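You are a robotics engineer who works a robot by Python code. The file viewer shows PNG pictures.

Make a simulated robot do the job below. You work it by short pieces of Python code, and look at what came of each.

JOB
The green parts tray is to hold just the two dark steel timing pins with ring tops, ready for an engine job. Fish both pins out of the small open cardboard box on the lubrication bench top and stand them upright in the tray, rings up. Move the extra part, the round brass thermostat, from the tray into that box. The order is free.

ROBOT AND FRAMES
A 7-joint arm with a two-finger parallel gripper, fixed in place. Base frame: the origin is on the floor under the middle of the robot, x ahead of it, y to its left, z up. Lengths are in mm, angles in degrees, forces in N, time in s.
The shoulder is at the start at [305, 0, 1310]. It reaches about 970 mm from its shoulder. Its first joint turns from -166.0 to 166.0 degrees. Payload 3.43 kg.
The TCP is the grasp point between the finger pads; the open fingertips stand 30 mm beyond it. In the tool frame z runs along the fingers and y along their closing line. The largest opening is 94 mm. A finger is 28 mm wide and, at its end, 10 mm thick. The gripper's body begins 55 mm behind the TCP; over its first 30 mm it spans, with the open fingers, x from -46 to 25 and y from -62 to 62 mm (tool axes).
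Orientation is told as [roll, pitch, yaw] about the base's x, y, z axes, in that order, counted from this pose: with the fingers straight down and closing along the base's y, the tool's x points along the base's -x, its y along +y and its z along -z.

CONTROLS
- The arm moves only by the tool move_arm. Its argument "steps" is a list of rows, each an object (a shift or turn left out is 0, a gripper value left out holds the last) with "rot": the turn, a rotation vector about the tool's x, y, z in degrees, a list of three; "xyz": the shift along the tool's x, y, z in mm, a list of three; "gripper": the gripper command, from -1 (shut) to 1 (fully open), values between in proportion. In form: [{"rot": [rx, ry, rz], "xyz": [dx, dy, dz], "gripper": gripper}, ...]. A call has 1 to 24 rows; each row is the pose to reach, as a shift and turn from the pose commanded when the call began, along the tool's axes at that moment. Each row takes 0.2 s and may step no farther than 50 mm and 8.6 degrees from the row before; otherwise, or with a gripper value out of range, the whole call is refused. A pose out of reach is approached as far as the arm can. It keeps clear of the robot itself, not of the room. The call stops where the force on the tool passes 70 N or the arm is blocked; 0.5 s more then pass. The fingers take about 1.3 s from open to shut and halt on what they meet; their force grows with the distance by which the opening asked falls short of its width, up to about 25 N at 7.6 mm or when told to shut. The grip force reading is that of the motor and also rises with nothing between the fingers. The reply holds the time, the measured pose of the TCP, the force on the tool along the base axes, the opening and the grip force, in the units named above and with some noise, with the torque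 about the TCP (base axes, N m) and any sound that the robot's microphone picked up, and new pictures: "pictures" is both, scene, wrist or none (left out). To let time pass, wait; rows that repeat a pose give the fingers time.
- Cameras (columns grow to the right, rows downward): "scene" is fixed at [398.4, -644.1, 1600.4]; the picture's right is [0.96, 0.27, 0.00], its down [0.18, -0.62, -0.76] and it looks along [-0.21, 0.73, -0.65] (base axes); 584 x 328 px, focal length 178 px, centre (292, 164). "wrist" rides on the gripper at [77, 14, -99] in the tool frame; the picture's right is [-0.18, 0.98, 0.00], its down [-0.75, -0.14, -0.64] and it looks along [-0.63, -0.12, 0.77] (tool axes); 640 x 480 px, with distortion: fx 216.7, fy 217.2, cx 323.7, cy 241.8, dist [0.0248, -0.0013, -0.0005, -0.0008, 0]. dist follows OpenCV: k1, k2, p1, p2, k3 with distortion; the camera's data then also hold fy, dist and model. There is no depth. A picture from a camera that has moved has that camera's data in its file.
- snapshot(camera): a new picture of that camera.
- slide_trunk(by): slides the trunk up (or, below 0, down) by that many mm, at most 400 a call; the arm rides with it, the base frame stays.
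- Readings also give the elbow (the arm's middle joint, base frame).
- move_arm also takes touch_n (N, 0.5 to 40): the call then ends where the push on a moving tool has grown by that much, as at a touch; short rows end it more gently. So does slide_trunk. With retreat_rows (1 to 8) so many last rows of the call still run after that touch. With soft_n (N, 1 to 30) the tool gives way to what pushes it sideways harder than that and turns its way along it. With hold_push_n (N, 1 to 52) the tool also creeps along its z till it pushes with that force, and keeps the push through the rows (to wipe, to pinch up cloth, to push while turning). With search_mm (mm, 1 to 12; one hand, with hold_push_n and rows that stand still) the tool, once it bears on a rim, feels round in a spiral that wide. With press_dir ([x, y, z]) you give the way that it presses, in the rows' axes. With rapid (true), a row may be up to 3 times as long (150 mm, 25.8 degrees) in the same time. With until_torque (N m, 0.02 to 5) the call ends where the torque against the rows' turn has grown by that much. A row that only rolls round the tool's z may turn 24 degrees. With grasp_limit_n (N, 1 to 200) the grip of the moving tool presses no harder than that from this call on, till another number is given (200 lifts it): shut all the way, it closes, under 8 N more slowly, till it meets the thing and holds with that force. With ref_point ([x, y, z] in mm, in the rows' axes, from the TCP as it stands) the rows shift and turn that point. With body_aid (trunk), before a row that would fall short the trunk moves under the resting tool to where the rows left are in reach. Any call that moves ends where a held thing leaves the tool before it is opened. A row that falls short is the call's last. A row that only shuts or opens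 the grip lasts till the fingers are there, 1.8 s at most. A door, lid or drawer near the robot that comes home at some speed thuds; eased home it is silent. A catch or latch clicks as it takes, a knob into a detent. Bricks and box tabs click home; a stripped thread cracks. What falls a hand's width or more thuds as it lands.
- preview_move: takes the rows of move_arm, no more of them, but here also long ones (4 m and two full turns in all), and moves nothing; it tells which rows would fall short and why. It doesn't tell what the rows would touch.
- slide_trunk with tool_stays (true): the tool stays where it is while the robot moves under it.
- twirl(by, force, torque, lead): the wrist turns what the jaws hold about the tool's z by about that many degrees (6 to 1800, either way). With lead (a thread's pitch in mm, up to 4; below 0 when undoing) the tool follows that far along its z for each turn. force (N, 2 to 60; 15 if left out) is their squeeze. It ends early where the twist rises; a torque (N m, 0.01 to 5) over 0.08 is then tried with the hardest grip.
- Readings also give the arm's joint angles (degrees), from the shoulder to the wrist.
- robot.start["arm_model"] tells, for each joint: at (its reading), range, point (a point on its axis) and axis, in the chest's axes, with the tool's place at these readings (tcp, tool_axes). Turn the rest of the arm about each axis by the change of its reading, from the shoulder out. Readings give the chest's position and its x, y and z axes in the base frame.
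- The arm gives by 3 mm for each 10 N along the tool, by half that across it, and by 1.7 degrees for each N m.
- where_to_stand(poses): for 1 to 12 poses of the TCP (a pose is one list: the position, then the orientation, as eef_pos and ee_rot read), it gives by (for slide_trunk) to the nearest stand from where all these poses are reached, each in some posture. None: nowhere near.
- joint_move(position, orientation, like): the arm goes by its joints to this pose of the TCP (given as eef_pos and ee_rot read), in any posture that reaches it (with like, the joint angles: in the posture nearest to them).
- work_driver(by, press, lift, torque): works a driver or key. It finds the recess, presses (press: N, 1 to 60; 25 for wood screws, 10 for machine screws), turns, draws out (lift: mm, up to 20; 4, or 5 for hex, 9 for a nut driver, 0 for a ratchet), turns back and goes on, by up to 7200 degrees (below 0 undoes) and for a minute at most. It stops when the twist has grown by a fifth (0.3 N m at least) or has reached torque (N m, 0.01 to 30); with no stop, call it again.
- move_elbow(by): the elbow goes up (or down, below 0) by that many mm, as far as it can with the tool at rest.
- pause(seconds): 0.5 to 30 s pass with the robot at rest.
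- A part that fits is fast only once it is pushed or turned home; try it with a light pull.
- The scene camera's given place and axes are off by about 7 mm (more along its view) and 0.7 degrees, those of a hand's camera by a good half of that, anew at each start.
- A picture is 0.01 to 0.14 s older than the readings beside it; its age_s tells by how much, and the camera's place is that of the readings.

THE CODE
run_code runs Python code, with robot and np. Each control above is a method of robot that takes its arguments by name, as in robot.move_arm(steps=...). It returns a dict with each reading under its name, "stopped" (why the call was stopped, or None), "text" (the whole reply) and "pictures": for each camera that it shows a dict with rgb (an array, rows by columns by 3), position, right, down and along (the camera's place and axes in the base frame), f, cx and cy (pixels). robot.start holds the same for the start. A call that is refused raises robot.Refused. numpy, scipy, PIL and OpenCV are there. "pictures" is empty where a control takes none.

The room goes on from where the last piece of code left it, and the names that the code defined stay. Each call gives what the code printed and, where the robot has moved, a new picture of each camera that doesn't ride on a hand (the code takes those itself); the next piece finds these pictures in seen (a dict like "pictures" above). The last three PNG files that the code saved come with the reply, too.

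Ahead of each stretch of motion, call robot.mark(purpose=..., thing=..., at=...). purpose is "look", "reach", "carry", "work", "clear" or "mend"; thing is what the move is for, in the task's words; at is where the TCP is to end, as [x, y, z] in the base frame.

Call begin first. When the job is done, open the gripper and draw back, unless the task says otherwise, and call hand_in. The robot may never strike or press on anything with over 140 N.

Request:
begin()

```text
The code runs in /workdir/runs/start0.
clock: 0.0
eef_pos: [286.4, -414.5, 1433.8]
ee_rot: [0.1, 0.1, 0.0]
wrist_force: [0.1, 0.2, 1.3]
wrist_torque: [-0.03, -0.01, 0.02]
gripper_width: 93.9
finger_force: 0.1
joint angles: [37.7, 114.8, 59.4, 104.2, 56.4, 110.2, 25.1]
elbow: [565.9, -249.9, 1496.0]
trunk travel left (down, up): [-425.0, 65.0]
chest position: [306.2, -0.9, 1309.9]
chest axes: [[1.0, 0.0002, -0.0013], [-0.0002, 1.0, 0.0006], [0.0013, -0.0006, 1.0]]
at 0 s; pictures: scene
```

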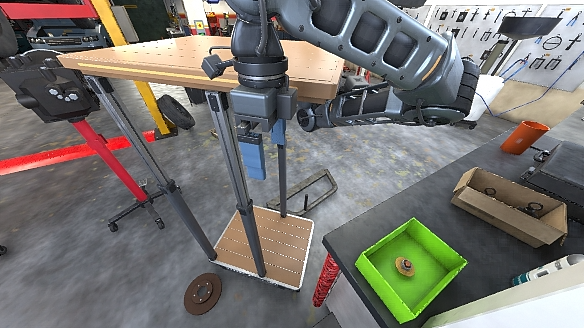

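```python
from PIL import Image
import cv2
print(robot.start.keys())
for k,v in robot.start.items():
    if k not in('pictures','text'): print(k,v)
s=robot.snapshot(camera='scene')
w=robot.snapshot(camera='wrist')
print(s['text']);print(w['text'])
S=s['pictures']['scene'];W=w['pictures']['wrist']
print({k:v for k,v in S.items() if k!='rgb'})
print({k:v for k,v in W.items() if k!='rgb'})
Image.fromarray(S['rgb']).resize((1752,984),Image.LANCZOS).save('s.png')
Image.fromarray(S['rgb'][130:328,330:584]).resize((254*6,198*6),Image.BICUBIC).save('s2.png')
Image.fromarray(W['rgb']).resize((1280,960),Image.LANCZOS).save('w.png')
```

```text
dict_keys(['stopped', 'text', 'clock', 'eef_pos', 'ee_rot', 'wrist_force', 'wrist_torque', 'gripper_width', 'finger_force', 'joint angles', 'elbow', 'trunk travel left (down, up)', 'chest position', 'chest axes', 'pictures', 'arm_model'])
stopped None
clock 0.0
eef_pos [286.4, -414.5, 1433.8]
ee_rot [0.1, 0.1, 0.0]
wrist_force [0.1, 0.2, 1.3]
wrist_torque [-0.03, -0.01, 0.02]
gripper_width 93.9
finger_force 0.1
joint angles [37.7, 114.8, 59.4, 104.2, 56.4, 110.2, 25.1]
elbow [565.9, -249.9, 1496.0]
trunk travel left (down, up) [-425.0, 65.0]
chest position [306.2, -0.9, 1309.9]
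chest axes [[1.0, 0.0002, -0.0013], [-0.0002, 1.0, 0.0006], [0.0013, -0.0006, 1.0]]
arm_model {'at': [37.69, 114.81, 59.41, 104.17, 56.38, 110.16, 25.1], 'range': [[-164.0, 164.0], [-84.0, 124.0], [-147.0, 147.0], [2.0, 147.0], [-164.0, 164.0], [-115.0, 115.0], [-172.0, 172.0]], 'point': [[-1.8, 0.9, 101.2], [-1.7, 0.8, 1.2], [85.1, -66.2, 52.1], [260.3, -244.1, 188.8], [183.6, -315.8, 248.5], [-22.9, -412.4, 332.1], [-22.9, -412.5, 262.1]], 'axis': [[0.0013, -0.0006, -1.0], [-0.6114, -0.7913, -0.0003], [0.7178, -0.5547, 0.4209], [-0.0243, -0.624, -0.781], [-0.8504, -0.3978, 0.3443], [0.4242, -0.9055, 0.0015], [0.001, -0.0012, -1.0]], 'slides': [False, False, False, False, False, False, False], 'tcp': [-22.8, -412.7, 127.1], 'tool_axes': [[-1.0, 0.0, -0.001], [0.0, 1.0, -0.0012], [0.001, -0.0012, -1.0]]}
taken
taken
{'position': array([ 398.4, -644.1, 1600.4]), 'right': array([0.9627, 0.2704, 0.    ]), 'down': array([ 0.1751, -0.6234, -0.762 ]), 'along': array([-0.2061,  0.7336, -0.6475]), 'f': 178.0, 'cx': 292.0, 'cy': 164.0, 'age_s': 0.075}
{'position': array([ 208.2, -401.1, 1533.3]), 'right': array([ 1.848e-01,  9.827e-01, -9.000e-04]), 'down': array([ 0.755 , -0.1414,  0.6403]), 'along': array([ 0.6292, -0.119 , -0.7681]), 'f': 216.7, 'cx': 323.7, 'cy': 241.8, 'fy': 217.2, 'dist': array([ 0.0248, -0.0013, -0.0005, -0.0008,  0.    ]), 'model': 'radial', 'age_s': 0.096}
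at 0 s; pictures: s.png, s2.png, w.png
```

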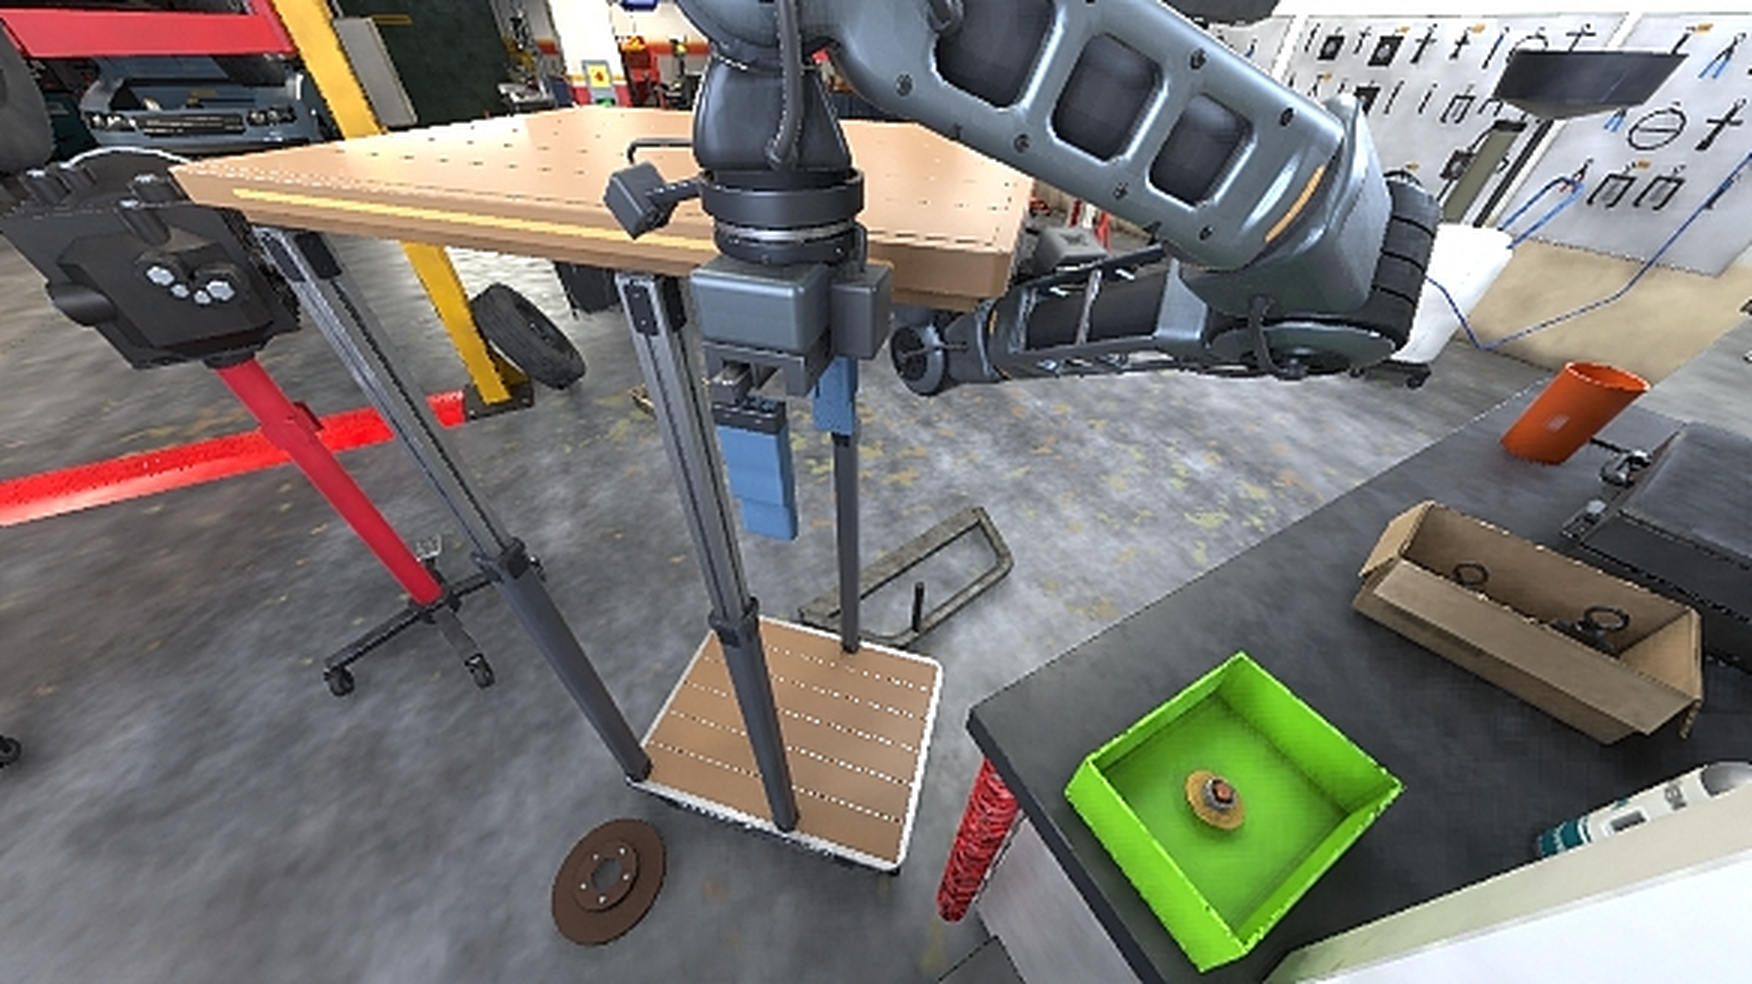

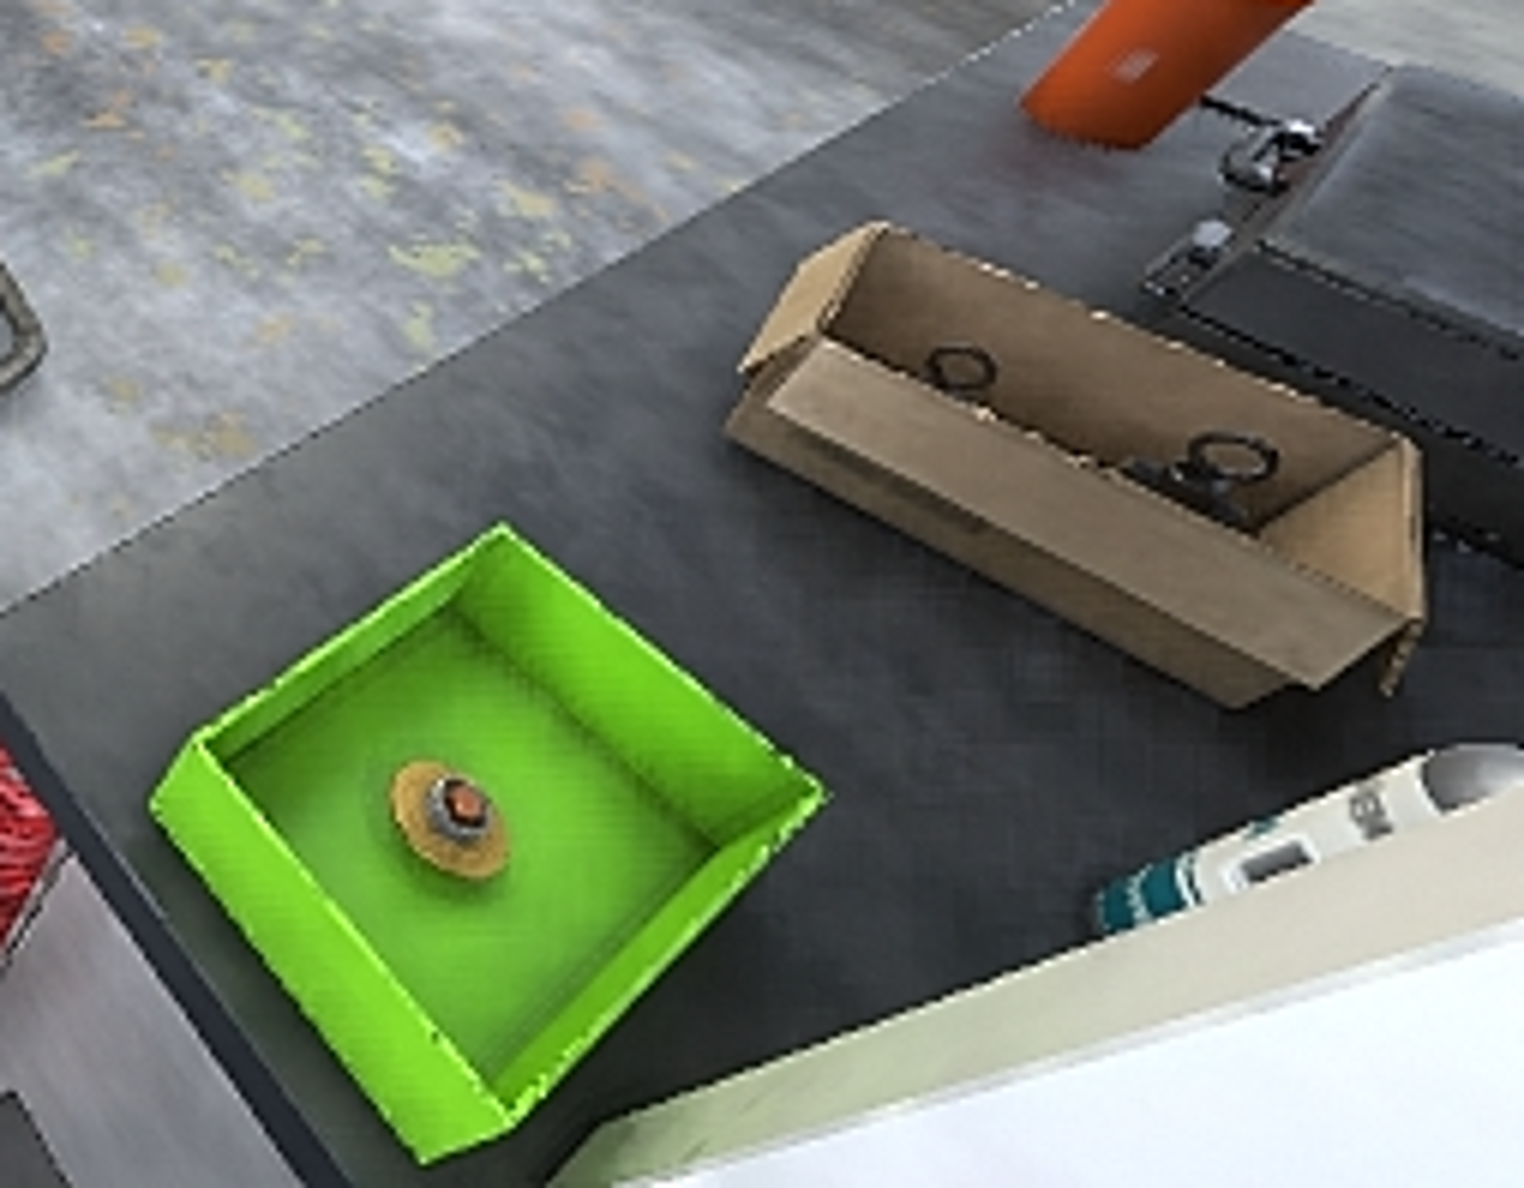

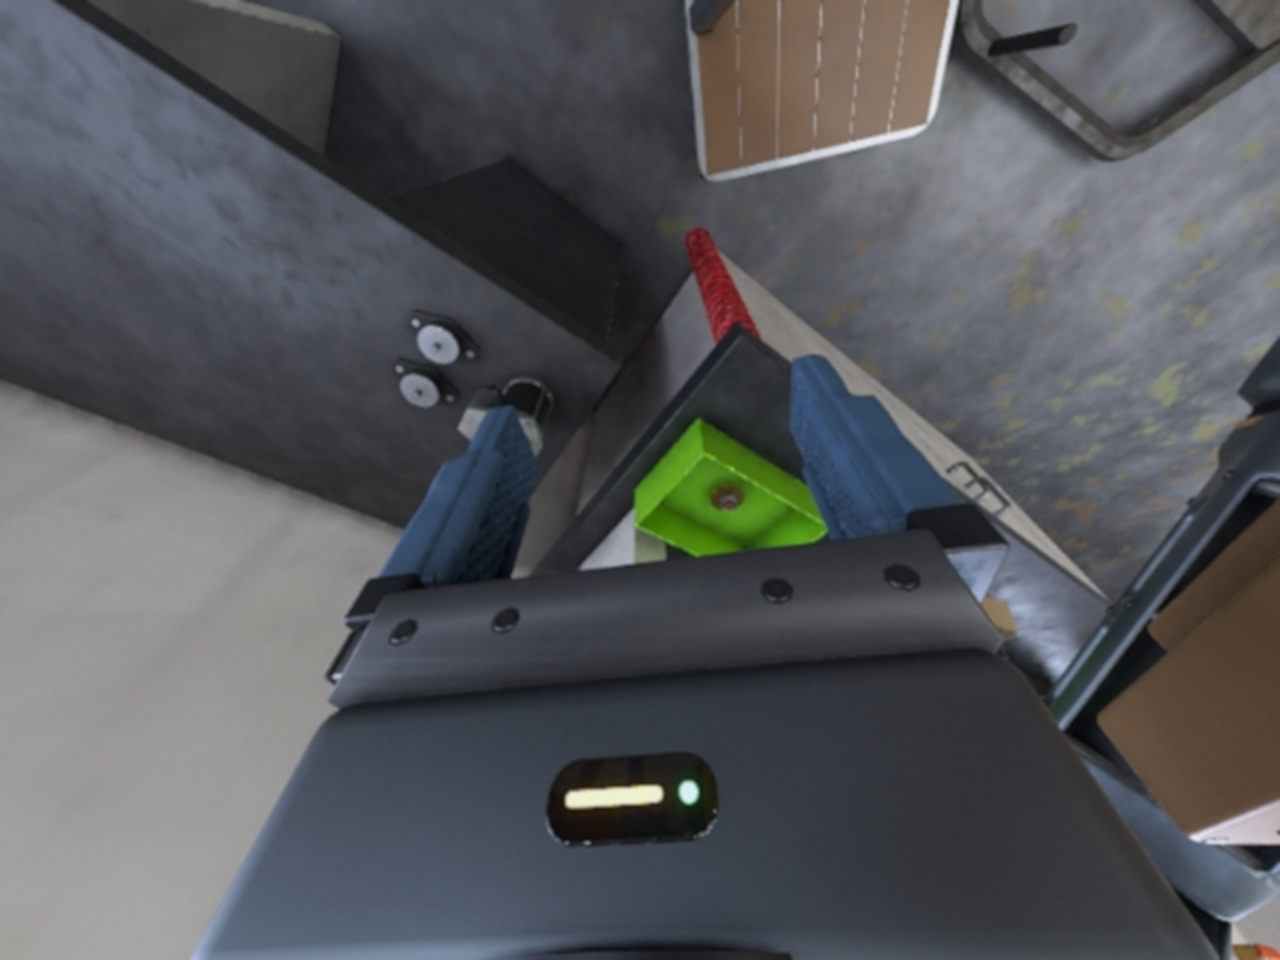

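```python
def ray(P,u,v):
    if 'dist' in P and P.get('dist') is not None:
        K=np.array([[P['f'],0,P['cx']],[0,P.get('fy',P['f']),P['cy']],[0,0,1]])
        x,y=cv2.undistortPoints(np.array([[[u,v]]],float),K,np.array(P['dist'],float))[0,0]
    else:
        x=(u-P['cx'])/P['f'];y=(v-P['cy'])/P['f']
    d=np.array(P['along'])+x*np.array(P['right'])+y*np.array(P['down'])
    return np.array(P['position'],float),d/np.linalg.norm(d)
def tri(obs):
    A=np.zeros((3,3));b=np.zeros(3);R=[]
    for P,u,v in obs:
        o,d=ray(P,u,v);M=np.eye(3)-np.outer(d,d);A+=M;b+=M@o;R.append((o,M))
    p=np.linalg.solve(A,b)
    return p.round(1),[round(float(np.linalg.norm(M@(p-o))),1) for o,M in R]
def onz(P,u,v,z):
    o,d=ray(P,u,v);return (o+d*(z-o[2])/d[2]).round(1)
def proj(P,p):
    q=np.array(p,float)-P['position'];c=np.array([q@P['right'],q@P['down'],q@P['along']])
    if 'dist' in P and P.get('dist') is not None:
        K=np.array([[P['f'],0,P['cx']],[0,P.get('fy',P['f']),P['cy']],[0,0,1]])
        return cv2.projectPoints(c[None,None],np.zeros(3),np.zeros(3),K,np.array(P['dist'],float))[0][0,0]
    return np.array([P['cx']+P['f']*c[0]/c[2],P['cy']+P['f']*c[1]/c[2]])
def s2(x,y): return (330+(x+.5)/6-.5,130+(y+.5)/6-.5)
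def w2(x,y): return ((x+.5)/2-.5,(y+.5)/2-.5)
S0,W0=S,W
print('thermo',tri([(S,*s2(460,803)),(W,*w2(729,498))]))
print('tray corner near',tri([(S,*s2(198,738)),(W,*w2(704,452))]))
print('tray corner near bottom',tri([(S,*s2(152,803)),(W,*w2(700,418))]))
print('tray corner right',tri([(S,*s2(512,1122)),(W,*w2(636,523))]))
print('bench corner',tri([(S,(969+.5)/3-.5,(712+.5)/3-.5),(W,*w2(742,331))]))
Image.fromarray(W['rgb'][150:300,280:430]).resize((1200,1200),Image.BICUBIC).save('w.png')
```

```text
thermo (array([ 657.3, -359.9, 1049.2]), [3.4, 3.4])
tray corner near (array([ 523.5, -390.1, 1105.5]), [2.0, 2.0])
tray corner near bottom (array([ 521.3, -388.7, 1029.3]), [0.7, 0.7])
tray corner right (array([ 631.1, -496.9, 1100.5]), [1.5, 1.5])
bench corner (array([ 417.4, -326.9, 1019.7]), [0.1, 0.1])
at 0 s; pictures: w.png
```

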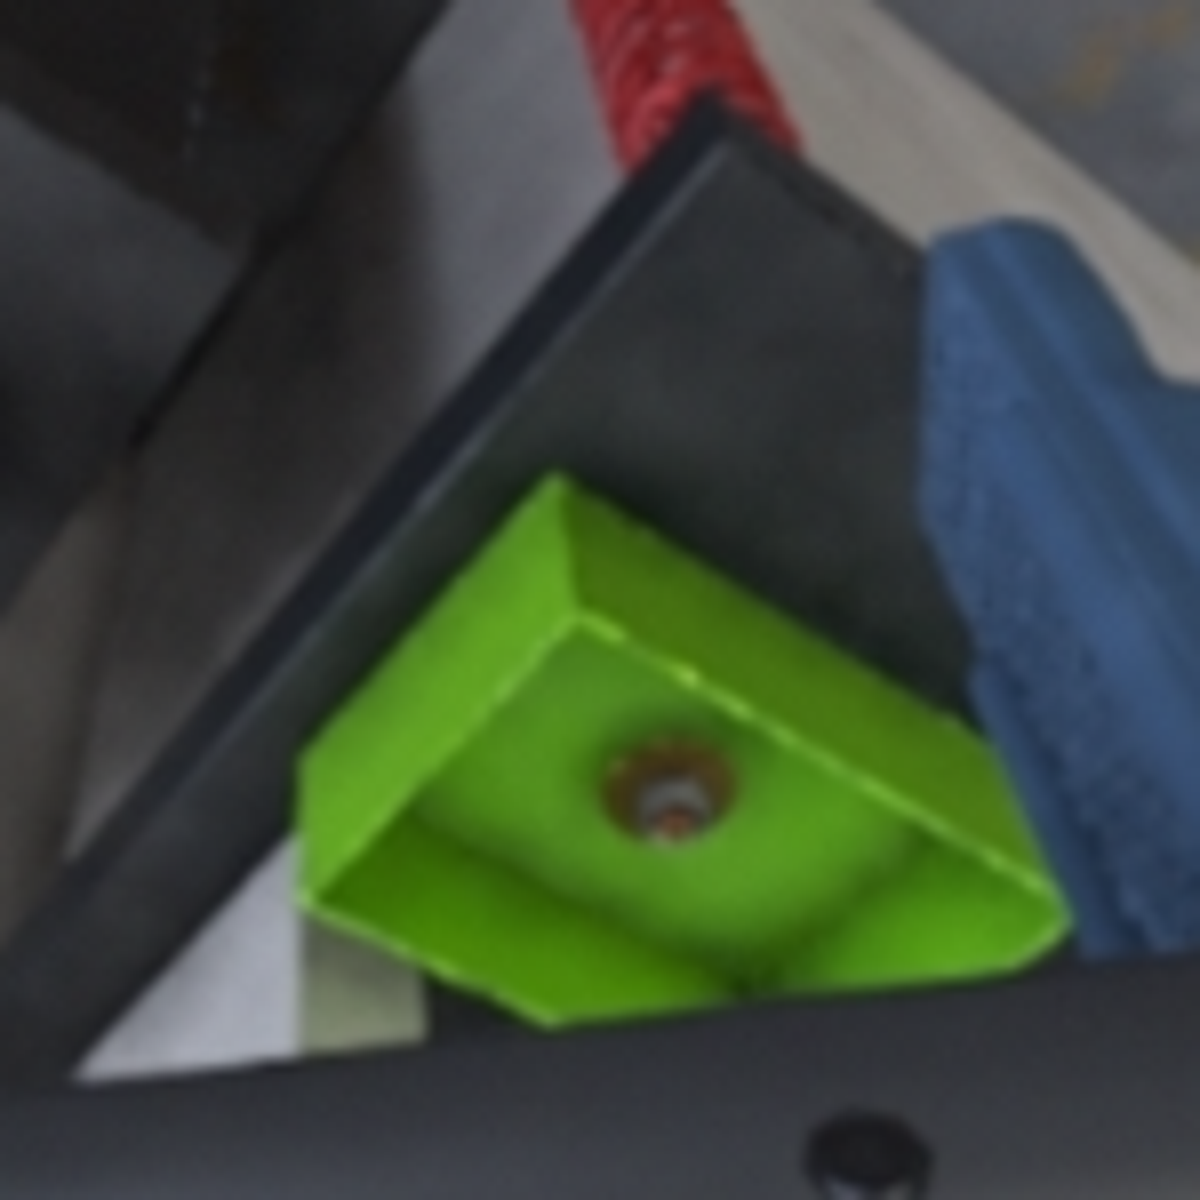

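```python
def w3(x,y): return (280+(x+.5)/8-.5,150+(y+.5)/8-.5)
print('thermo top',tri([(S,*s2(463,803)),(W,*w3(675,825))]))
print('thermo disc',tri([(S,*s2(450,820)),(W,*w3(670,788))]))
print('tray rim',tri([(S,*s2(198,738)),(W,*w3(580,615))]),tri([(S,*s2(512,1122)),(W,*w3(303,900))]),tri([(S,*s2(503,523)),(W,*w3(1068,915))]))
print('tray bot',tri([(S,*s2(152,803)),(W,*w3(556,472))]),tri([(S,*s2(423,1163)),(W,*w3(302,765))]))
zb=1022
for n,p in dict(a=(198,738),b=(503,523),c=(826,795),d=(512,1122)).items(): print('tray rim',n,onz(S,*s2(*p),1100))
for n,p in dict(a=(152,803),d=(423,1163),b=(458,603),c=(715,850)).items(): print('tray bot',n,onz(S,*s2(*p),zb))
for n,p in dict(a=(725,432),b=(1235,710)).items(): print('box bot',n,onz(S,*s2(*p),zb))
for z in (1090,1110,1130):
  print(z,[onz(S,*s2(*p),z) for p in [(822,335),(885,225),(1410,435),(1420,618)]])
for z in (1070,1090,1110):
  print('rings',z,[onz(S,*s2(*p),z) for p in [(962,368),(1233,456)]])
print('orange',onz(S,*s2(1085,125),zb),'can',onz(S,*s2(1110,915),zb),'case',onz(S,*s2(1150,295),zb),onz(S,*s2(1500,560),zb))
print('white thing', onz(S,*s2(550,1185),zb),[onz(S,*s2(600,1122),z) for z in (1050,1100,1200)])
# several snapshots averaged for less grain
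st=[robot.snapshot(camera='scene')['pictures']['scene']['rgb'].astype(float) for i in range(6)]
m=np.mean(st,0).clip(0,255).astype(np.uint8)
g=(255*(m/255.)**0.65).astype(np.uint8)
Image.fromarray(g[155:255,445:584]).resize((139*10,100*10),Image.BICUBIC).save('s.png')
Image.fromarray(m[245:290,380:430]).resize((1000,900),Image.BICUBIC).save('s2.png')
```

```text
thermo top (array([ 653.6, -365.3, 1065.9]), [0.0, 0.0])
thermo disc (array([ 656.5, -363.8, 1043. ]), [0.5, 0.5])
tray rim (array([ 523.8, -390.1, 1106.9]), [1.2, 1.2]) (array([ 629.6, -497.8, 1104.5]), [1.0, 1.0]) (array([ 676.2, -238.4, 1114.5]), [2.0, 2.0])
tray bot (array([ 520.4, -389.9, 1030.5]), [1.6, 1.6]) (array([ 625.9, -499.8, 1035. ]), [0.0, 0.0])
tray rim a [ 526.5 -385.5 1100. ]
tray rim b [ 686.3 -223.9 1100. ]
tray rim c [ 791.4 -336.4 1100. ]
tray rim d [ 632.6 -495.6 1100. ]
tray bot a [ 523.4 -384.8 1022. ]
tray bot d [ 631.2 -496.5 1022. ]
tray bot b [ 693.7 -224.3 1022. ]
tray bot c [ 788.9 -332.5 1022. ]
box bot a [ 890.4  -41.2 1022. ]
box bot b [1083.8 -179.  1022. ]
1090 [array([ 922.6,   -6.2, 1090. ]), array([1014.8,  131.5, 1090. ]), array([1220.6,   -5.4, 1090. ]), array([1127.7, -150.6, 1090. ])]
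1110 [array([ 902.1,  -31.2, 1110. ]), array([ 990.7,  101.1, 1110. ]), array([1188.3,  -30.4, 1110. ]), array([1099.1, -169.9, 1110. ])]
1130 [array([ 881.5,  -56.2, 1130. ]), array([ 966.5,   70.7, 1130. ]), array([1156.1,  -55.4, 1130. ]), array([1070.5, -189.2, 1130. ])]
rings 1070 [array([1017.9,    9.6, 1070. ]), array([1137. ,  -29.1, 1070. ])]
rings 1090 [array([ 994.5,  -15.1, 1090. ]), array([1109.1,  -52.3, 1090. ])]
rings 1110 [array([ 971.1,  -39.7, 1110. ]), array([1081.3,  -75.5, 1110. ])]
orange [1342.4  448.2 1022. ] can [ 957.2 -313.9 1022. ] case [1251.6  194.4 1022. ] [1303.1  -24.3 1022. ]
white thing [ 679.2 -489.9 1022. ] [array([ 689.6, -471.4, 1050. ]), array([ 663.1, -487.1, 1100. ]), array([ 610.2, -518.4, 1200. ])]
at 0 s; pictures: s.png, s2.png
```

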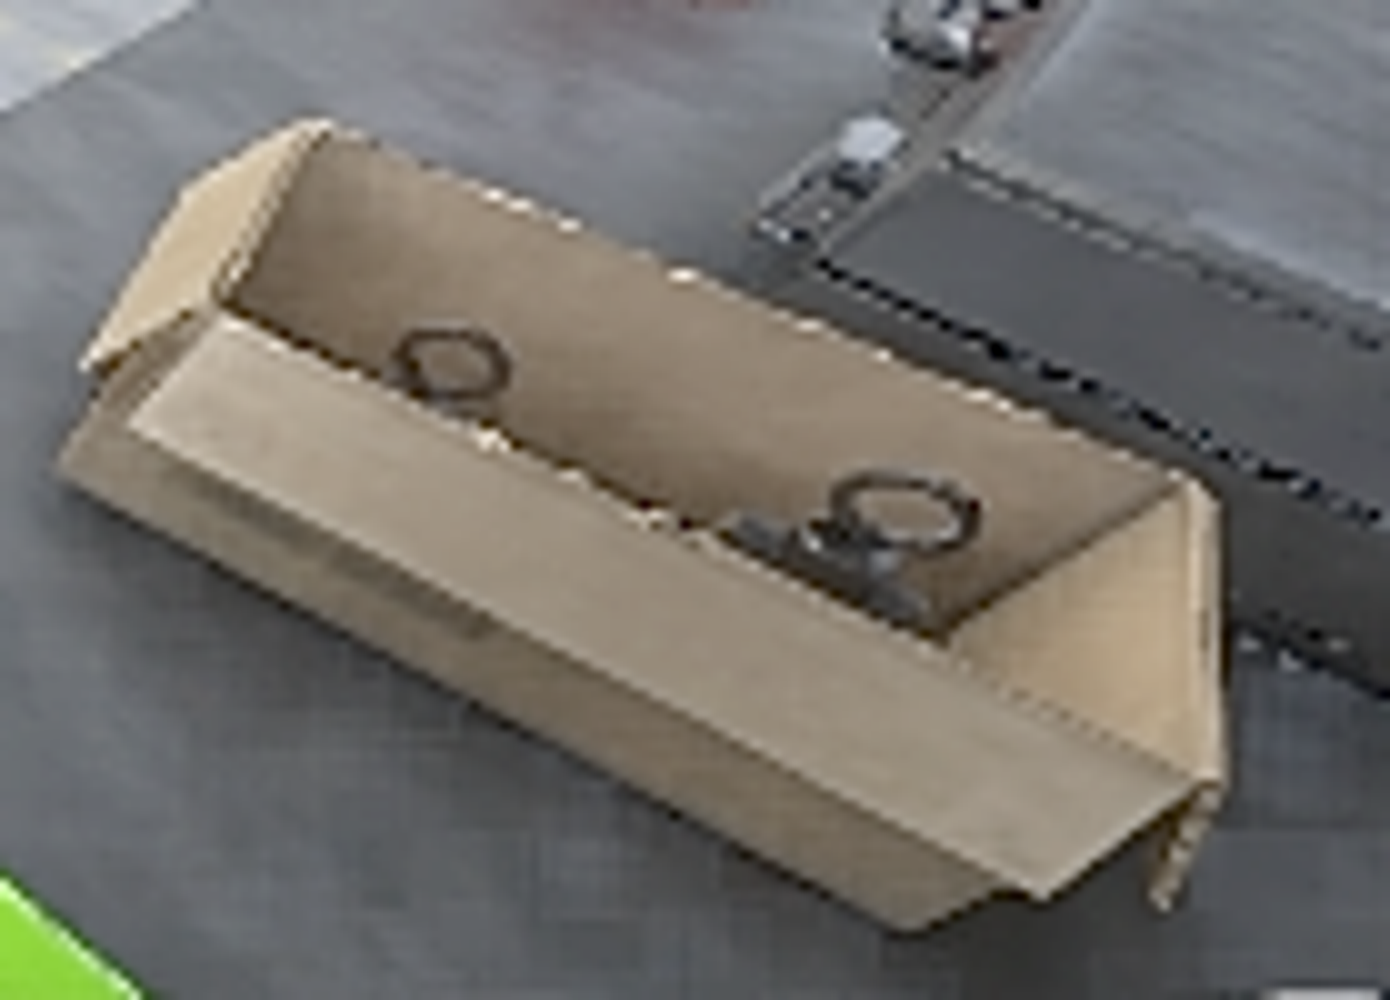

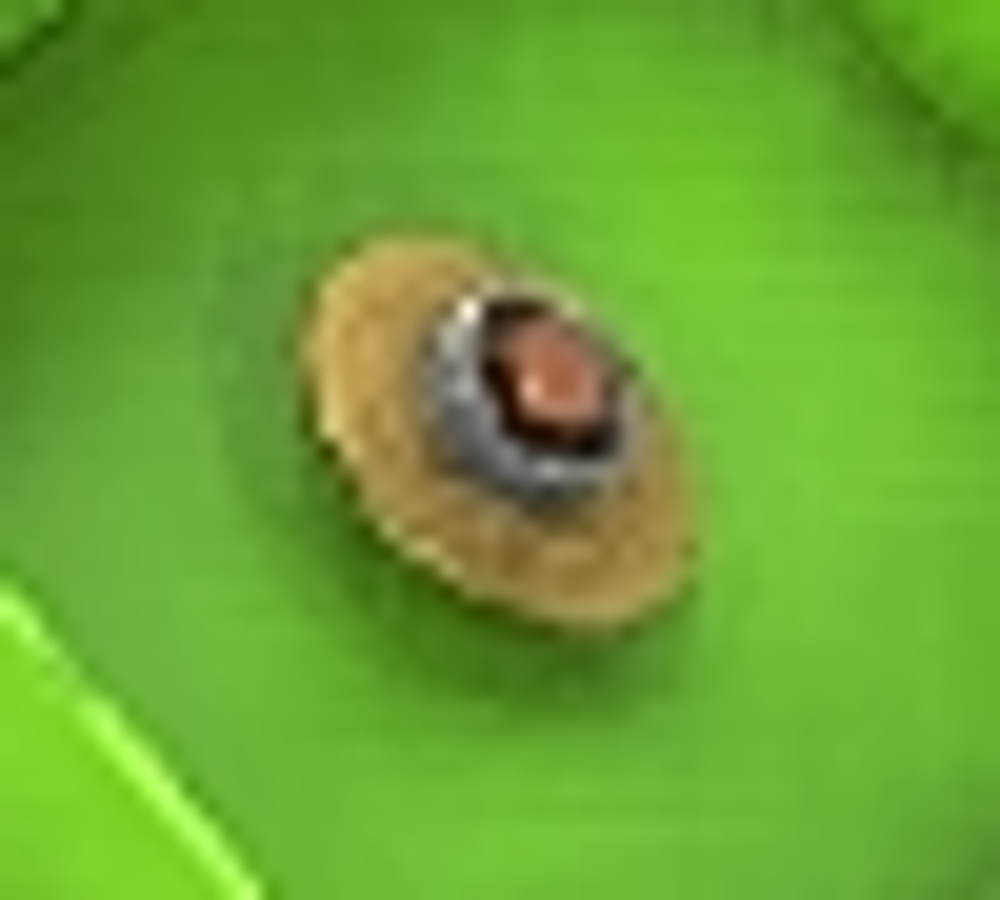

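```python
from scipy.spatial.transform import Rotation as Rot
def vert(o1,o2):
    (a,d),(b,e)=ray(*o1),ray(*o2)
    t=np.linalg.solve(np.c_[d[:2],-e[:2]],(b-a)[:2]);return (a+d*t[0])[:2].round(1)
print('post A',vert((S,*s2(1000,972)),(W,*w3(428,1000))),'post B',vert((S,*s2(1000,1072)),(W,*w3(302,1000))))
print('post base line',onz(W,*w3(300,830),1028),onz(W,*w3(75,1080),1028))
R0=np.diag([-1.,1,-1])
def Rof(rpy): return Rot.from_euler('xyz',rpy,degrees=True).as_matrix()@R0
AM=robot.start['arm_model']
def fk(r):
    q=np.array(r['joint angles'])-np.array(AM['at']);T=np.eye(4);pts=[]
    for i in range(7):
        p=np.array(AM['point'][i]);a=np.array(AM['axis'][i]);a=a/np.linalg.norm(a)
        pts.append((T@np.r_[p,1])[:3])
        Rm=Rot.from_rotvec(a*np.radians(q[i])).as_matrix();M=np.eye(4);M[:3,:3]=Rm;M[:3,3]=p-Rm@p;T=T@M
    pts.append((T@np.r_[AM['tcp'],1])[:3])
    return (np.array(pts)+np.array(r['chest position'])).round(0)
print(fk(robot.start))
cmd=dict(p=np.array(robot.start['eef_pos']),R=Rof(robot.start['ee_rot']))
def rows_from(poses,grips=None):
    out=[]
    for i,(p,R) in enumerate(poses):
        d=dict(xyz=[float(x) for x in cmd['R'].T@(np.array(p)-cmd['p'])],rot=[float(x) for x in Rot.from_matrix(cmd['R'].T@R).as_rotvec(degrees=True)])
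        if grips is not None and grips[i] is not None: d['gripper']=float(grips[i])
        out.append(d)
    return out
for yaw in (-35,0,55):
    r=robot.preview_move(steps=rows_from([((640,-230,1400),Rof([0,0,yaw/2])),((990,-40,1280),Rof([0,0,yaw])),((1090,-60,1100),Rof([0,0,yaw]))]))
    print(yaw,r)
print(robot.where_to_stand(poses=[[1100,-60,1090,0,0,55],[980,-20,1090,0,0,55],[657,-363,1060,0,0,45],[1100,-60,1250,0,0,55]]))
```

```text
post A [ 704.3 -465.7] post B [ 665.2 -506. ]
post base line [ 664.9 -508.9 1028. ] [ 796.9 -640.4 1028. ]
[[ 304.    0. 1411.]
 [ 304.   -0. 1311.]
 [ 391.  -67. 1362.]
 [ 566. -245. 1499.]
 [ 490. -317. 1558.]
 [ 283. -413. 1642.]
 [ 283. -413. 1572.]
 [ 283. -413. 1437.]]
-35 {'stopped': None, 'text': "would fall short: row 1, 2, 3 (row 1: the arm would meet the robot's body; short by 206.0 mm and 9.0 degrees; no clear posture reaches the last pose from here; it does with the tool turned by [5.0, -30.0, 0.0] degrees about the base axes; with body_aid the robot looks for a place from which the rows are in reach)", 'would fall short': "row 1, 2, 3 (row 1: the arm would meet the robot's body; short by 206.0 mm and 9.0 degrees; no clear posture reaches the last pose from here; it does with the tool turned by [5.0, -30.0, 0.0] degrees about the base axes; with body_aid the robot looks for a place from which the rows are in reach)", 'pictures': {}}
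0 {'stopped': None, 'text': 'would fall short: row 3 (row 3: joint 7 at its end (1 is at the shoulder); short by 43.0 mm and 0.0 degrees; no clear posture reaches the last pose from here; it does with the tool turned by [0.0, -30.0, 0.0] degrees about the base axes; with body_aid the robot looks for a place from which the rows are in reach)', 'would fall short': 'row 3 (row 3: joint 7 at its end (1 is at the shoulder); short by 43.0 mm and 0.0 degrees; no clear posture reaches the last pose from here; it does with the tool turned by [0.0, -30.0, 0.0] degrees about the base axes; with body_aid the robot looks for a place from which the rows are in reach)', 'pictures': {}}
55 {'stopped': None, 'text': 'would fall short: row 3 (row 3: the arm is stretched; short by 42.0 mm and 0.0 degrees; no clear posture reaches the last pose from here; it does with the tool turned by [-17.0, -25.0, 0.0] degrees about the base axes; with body_aid the robot looks for a place from which the rows are in reach)', 'would fall short': 'row 3 (row 3: the arm is stretched; short by 42.0 mm and 0.0 degrees; no clear posture reaches the last pose from here; it does with the tool turned by [-17.0, -25.0, 0.0] degrees about the base axes; with body_aid the robot looks for a place from which the rows are in reach)', 'pictures': {}}
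{'stopped': None, 'text': 'by: None', 'by': None, 'pictures': {}}
at 0 s; pictures: scene
```

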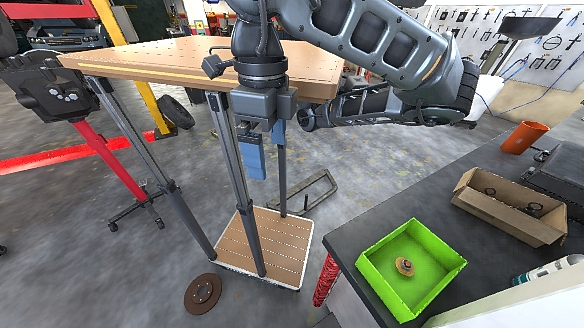

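```python
from scipy.optimize import least_squares
def s3(x,y): return (445+(x+.5)/10-.5,155+(y+.5)/10-.5)
r1=[(400,360),(415,340),(450,331),(485,340),(507,370),(495,395),(465,403),(425,395)]
r2=[(835,500),(850,482),(890,476),(930,482),(962,498),(975,520),(955,540),(915,545),(870,535)]
def fitring(obs,x0,zfix=None):
    th=np.linspace(0,2*np.pi,200)
    def res(x):
        c=np.array([x[0],x[1],x[2] if zfix is None else zfix]);a=np.radians(x[3]);r=x[4]
        pts=c+r*(np.outer(np.cos(th),[np.cos(a),np.sin(a),0])+np.outer(np.sin(th),[0,0,1]))
        out=[]
        for P,uv in obs:
            q=np.array([proj(P,p) for p in pts])
            for u in uv:
                a_=q[:-1];b_=q[1:];t=np.clip(((u-a_)*(b_-a_)).sum(1)/((b_-a_)**2).sum(1),0,1)
                out.append(np.linalg.norm(a_+t[:,None]*(b_-a_)-u,axis=1).min())
        return out
    f=least_squares(res,x0,diff_step=None);return f.x.round(1),round(f.cost,3)
for r,c in((r1,(971,-40)),(r2,(1081,-75))):
    for a0 in(-80,-50,-20):
        print(fitring([(S,np.array([s3(*p) for p in r]))],[*c,1110,a0,14],1110))
for pose in ([975,-40,1110,0,0,55],[975,-40,1110,0,0,-125],[975,-40,1110,0,0,-35],[657,-363,1060,0,0,45]):
    print(pose,robot.where_to_stand(poses=[pose])['text'])
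```

```text
(array([ 9.7010000e+02, -4.1800000e+01, -5.5234278e+06, -4.4700000e+01,
        1.3800000e+01]), np.float64(0.166))
(array([ 9.7010000e+02, -4.1800000e+01, -1.0661999e+06, -4.4700000e+01,
        1.3800000e+01]), np.float64(0.166))
(array([ 9.7010000e+02, -4.1800000e+01,  4.6445476e+06, -4.4700000e+01,
        1.3800000e+01]), np.float64(0.166))
(array([ 1.08060e+03, -7.57000e+01,  3.37301e+04, -3.11000e+01,
        1.37000e+01]), np.float64(0.021))
(array([ 1.08060e+03, -7.57000e+01,  4.14642e+04, -3.11000e+01,
        1.37000e+01]), np.float64(0.021))
(array([ 1.08060e+03, -7.57000e+01, -2.83668e+04, -3.11000e+01,
        1.37000e+01]), np.float64(0.021))
[975, -40, 1110, 0, 0, 55] by: 0.0
[975, -40, 1110, 0, 0, -125] by: 0.0
[975, -40, 1110, 0, 0, -35] by: 0.0
[657, -363, 1060, 0, 0, 45] by: 0.0
at 0 s; pictures: scene
```

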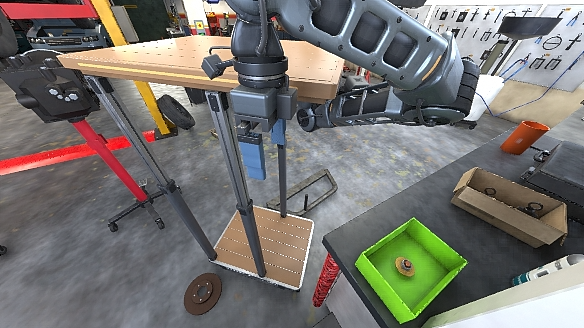

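```python
from scipy.spatial.transform import Slerp
def bez(pts,t):
    P=[np.array(p,float) for p in pts]
    while len(P)>1: P=[(1-t)*a+t*b for a,b in zip(P[:-1],P[1:])]
    return P[0]
def leanR(yaw,lean=0,az=0):
    # lean: finger tips point towards azimuth az by that angle
    a=np.radians(az);ax=np.array([np.sin(a),-np.cos(a),0])
    return Rot.from_rotvec(ax*np.radians(lean)).as_matrix()@Rof([0,0,yaw])
def sample(fun,vmax=45,wmax=8,ramp=3,nmax=24):
    ts=np.linspace(0,1,401);Q=[fun(t) for t in ts]
    c=[0]
    for (p,R),(q,Tq) in zip(Q[:-1],Q[1:]):
        c.append(c[-1]+max(np.linalg.norm(q-p)/vmax,np.degrees(Rot.from_matrix(R.T@Tq).magnitude())/wmax)+1e-9)
    c=np.array(c);L=c[-1]
    for n in range(1,200):
        wts=np.array([min(1,(i+1)/(ramp+1),(n-i)/(ramp+1)) for i in range(n)])
        if wts.sum()>=L:break
    s=np.cumsum(wts)/wts.sum()*L
    return [fun(float(np.interp(x,c,ts))) for x in s]
log=[]
def brief(r):
    print({k:r.get(k) for k in('stopped','clock','eef_pos','ee_rot','wrist_force','wrist_torque','gripper_width','finger_force','joint angles','elbow')})
    for l in r['text'].split('\n'):
        if not any(l.startswith(k) for k in('clock','eef_pos','ee_rot','wrist_','gripper_w','finger_f','joint a','elbow','chest','trunk')): print('  >',l)
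def go(poses,grips=None,**kw):
    r=robot.move_arm(steps=rows_from(poses,grips),**kw)
    if r['stopped'] is None and 'short' not in r['text']:
        cmd['p']=np.array(poses[-1][0],float);cmd['R']=poses[-1][1]
    else:
        cmd['p']=np.array(r['eef_pos'],float);cmd['R']=Rof(r['ee_rot'])
    log.append(r);brief(r);return r
print(leanR(145,20,0)[:,2])
p0=cmd['p'].copy()
f1=lambda t:(bez([p0,(590,-350,1340),(985,-48,1255)],t),leanR(145*t))
path=sample(f1,46,8.2,3);print(len(path))
print(robot.preview_move(steps=rows_from(path))['text'])
print(robot.preview_move(steps=rows_from(path[2::3]+[((972,-41,1105),leanR(145)),((972,-41,1230),leanR(145)),((710,-305,1230),leanR(120)),((710,-305,1100),leanR(120))]))['text'])
```

```text
[ 0.34202014  0.         -0.93969262]
22
every row is in reach
every row is in reach
at 0 s; pictures: scene
```

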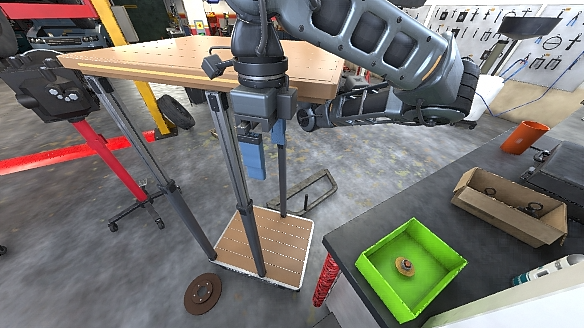

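```python
robot.mark(purpose='reach',thing='near timing pin in the cardboard box',at=[985,-48,1255])
r=go(path,pictures='wrist')
W1=robot.snapshot(camera='wrist')['pictures']['wrist']
Image.fromarray(W1['rgb']).resize((1280,960),Image.LANCZOS).save('w.png')
print(fk(r))
```

```text
{'stopped': None, 'clock': 5.0, 'eef_pos': [982.9, -47.4, 1252.8], 'ee_rot': [0.0, 0.1, 144.7], 'wrist_force': [0.4, 0.5, -0.3], 'wrist_torque': [-0.01, -0.03, -0.01], 'gripper_width': 93.9, 'finger_force': 0.1, 'joint angles': [-25.4, 102.1, 85.6, 61.4, 81.4, 99.4, -1.9], 'elbow': [674.3, 135.2, 1395.4]}
  > joints allow a turn about the tool's z of: [170.0, -170.0]
[[ 3.060e+02  2.000e+00  1.409e+03]
 [ 3.060e+02  1.000e+00  1.309e+03]
 [ 4.130e+02  5.200e+01  1.335e+03]
 [ 6.780e+02  1.350e+02  1.397e+03]
 [ 7.900e+02  9.800e+01  1.422e+03]
 [ 9.810e+02 -4.600e+01  1.463e+03]
 [ 9.810e+02 -4.700e+01  1.393e+03]
 [ 9.820e+02 -4.700e+01  1.258e+03]]
at 5 s; pictures: scene, w.png
```

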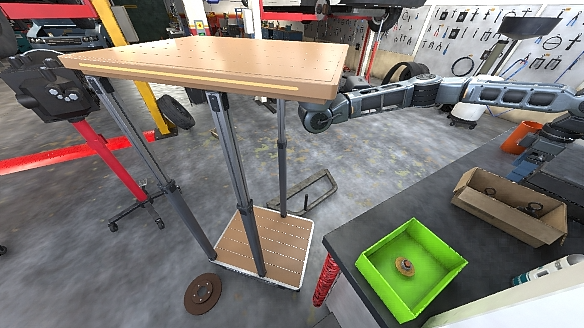

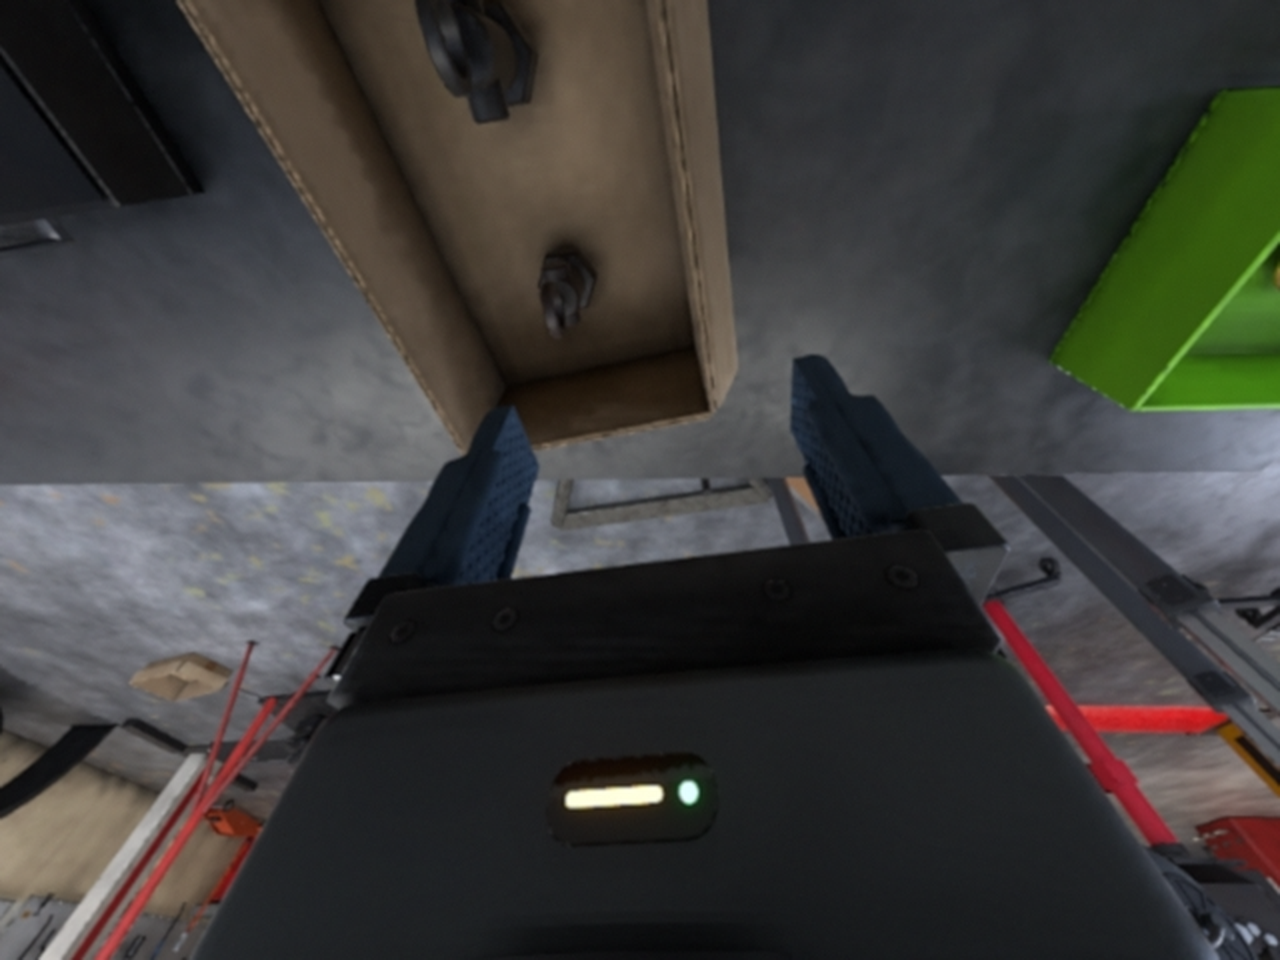

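```python
def avg(cam,n=6):
    Ps=[robot.snapshot(camera=cam)['pictures'][cam] for i in range(n)]
    P=dict(Ps[-1]);P['rgb']=np.mean([p['rgb'].astype(float) for p in Ps],0)
    for k in('position','right','down','along'): P[k]=np.mean([p[k] for p in Ps],0)
    return P
def crop(P,x0,y0,x1,y1,k,name,gam=0.6,gain=1.0):
    im=P['rgb'][y0:y1,x0:x1].astype(np.float32)
    im=cv2.resize(im,None,fx=k,fy=k,interpolation=cv2.INTER_CUBIC).clip(0,255)
    im=(255*(im*gain/255).clip(0,1)**gam).astype(np.uint8)
    Image.fromarray(im).save(name)
    return lambda x,y:(x0+(x+.5)/k-.5,y0+(y+.5)/k-.5)
W1=avg('wrist')
print({k:v for k,v in W1.items() if k!='rgb'})
ca=crop(W1,250,110,320,180,14,'a.png',0.7,2.2)
cb=crop(W1,195,0,285,75,12,'b.png',0.7,2.2)
```

```text
{'position': array([1037.8, -103.3, 1354.1]), 'right': array([-0.7179, -0.6962,  0.0011]), 'down': array([-0.5348,  0.5525,  0.6394]), 'along': array([-0.4458,  0.4584, -0.7689]), 'f': 216.7, 'cx': 323.7, 'cy': 241.8, 'fy': 217.2, 'dist': array([ 0.0248, -0.0013, -0.0005, -0.0008,  0.    ]), 'model': 'radial', 'age_s': 0.074}
at 5 s; pictures: a.png, b.png
```

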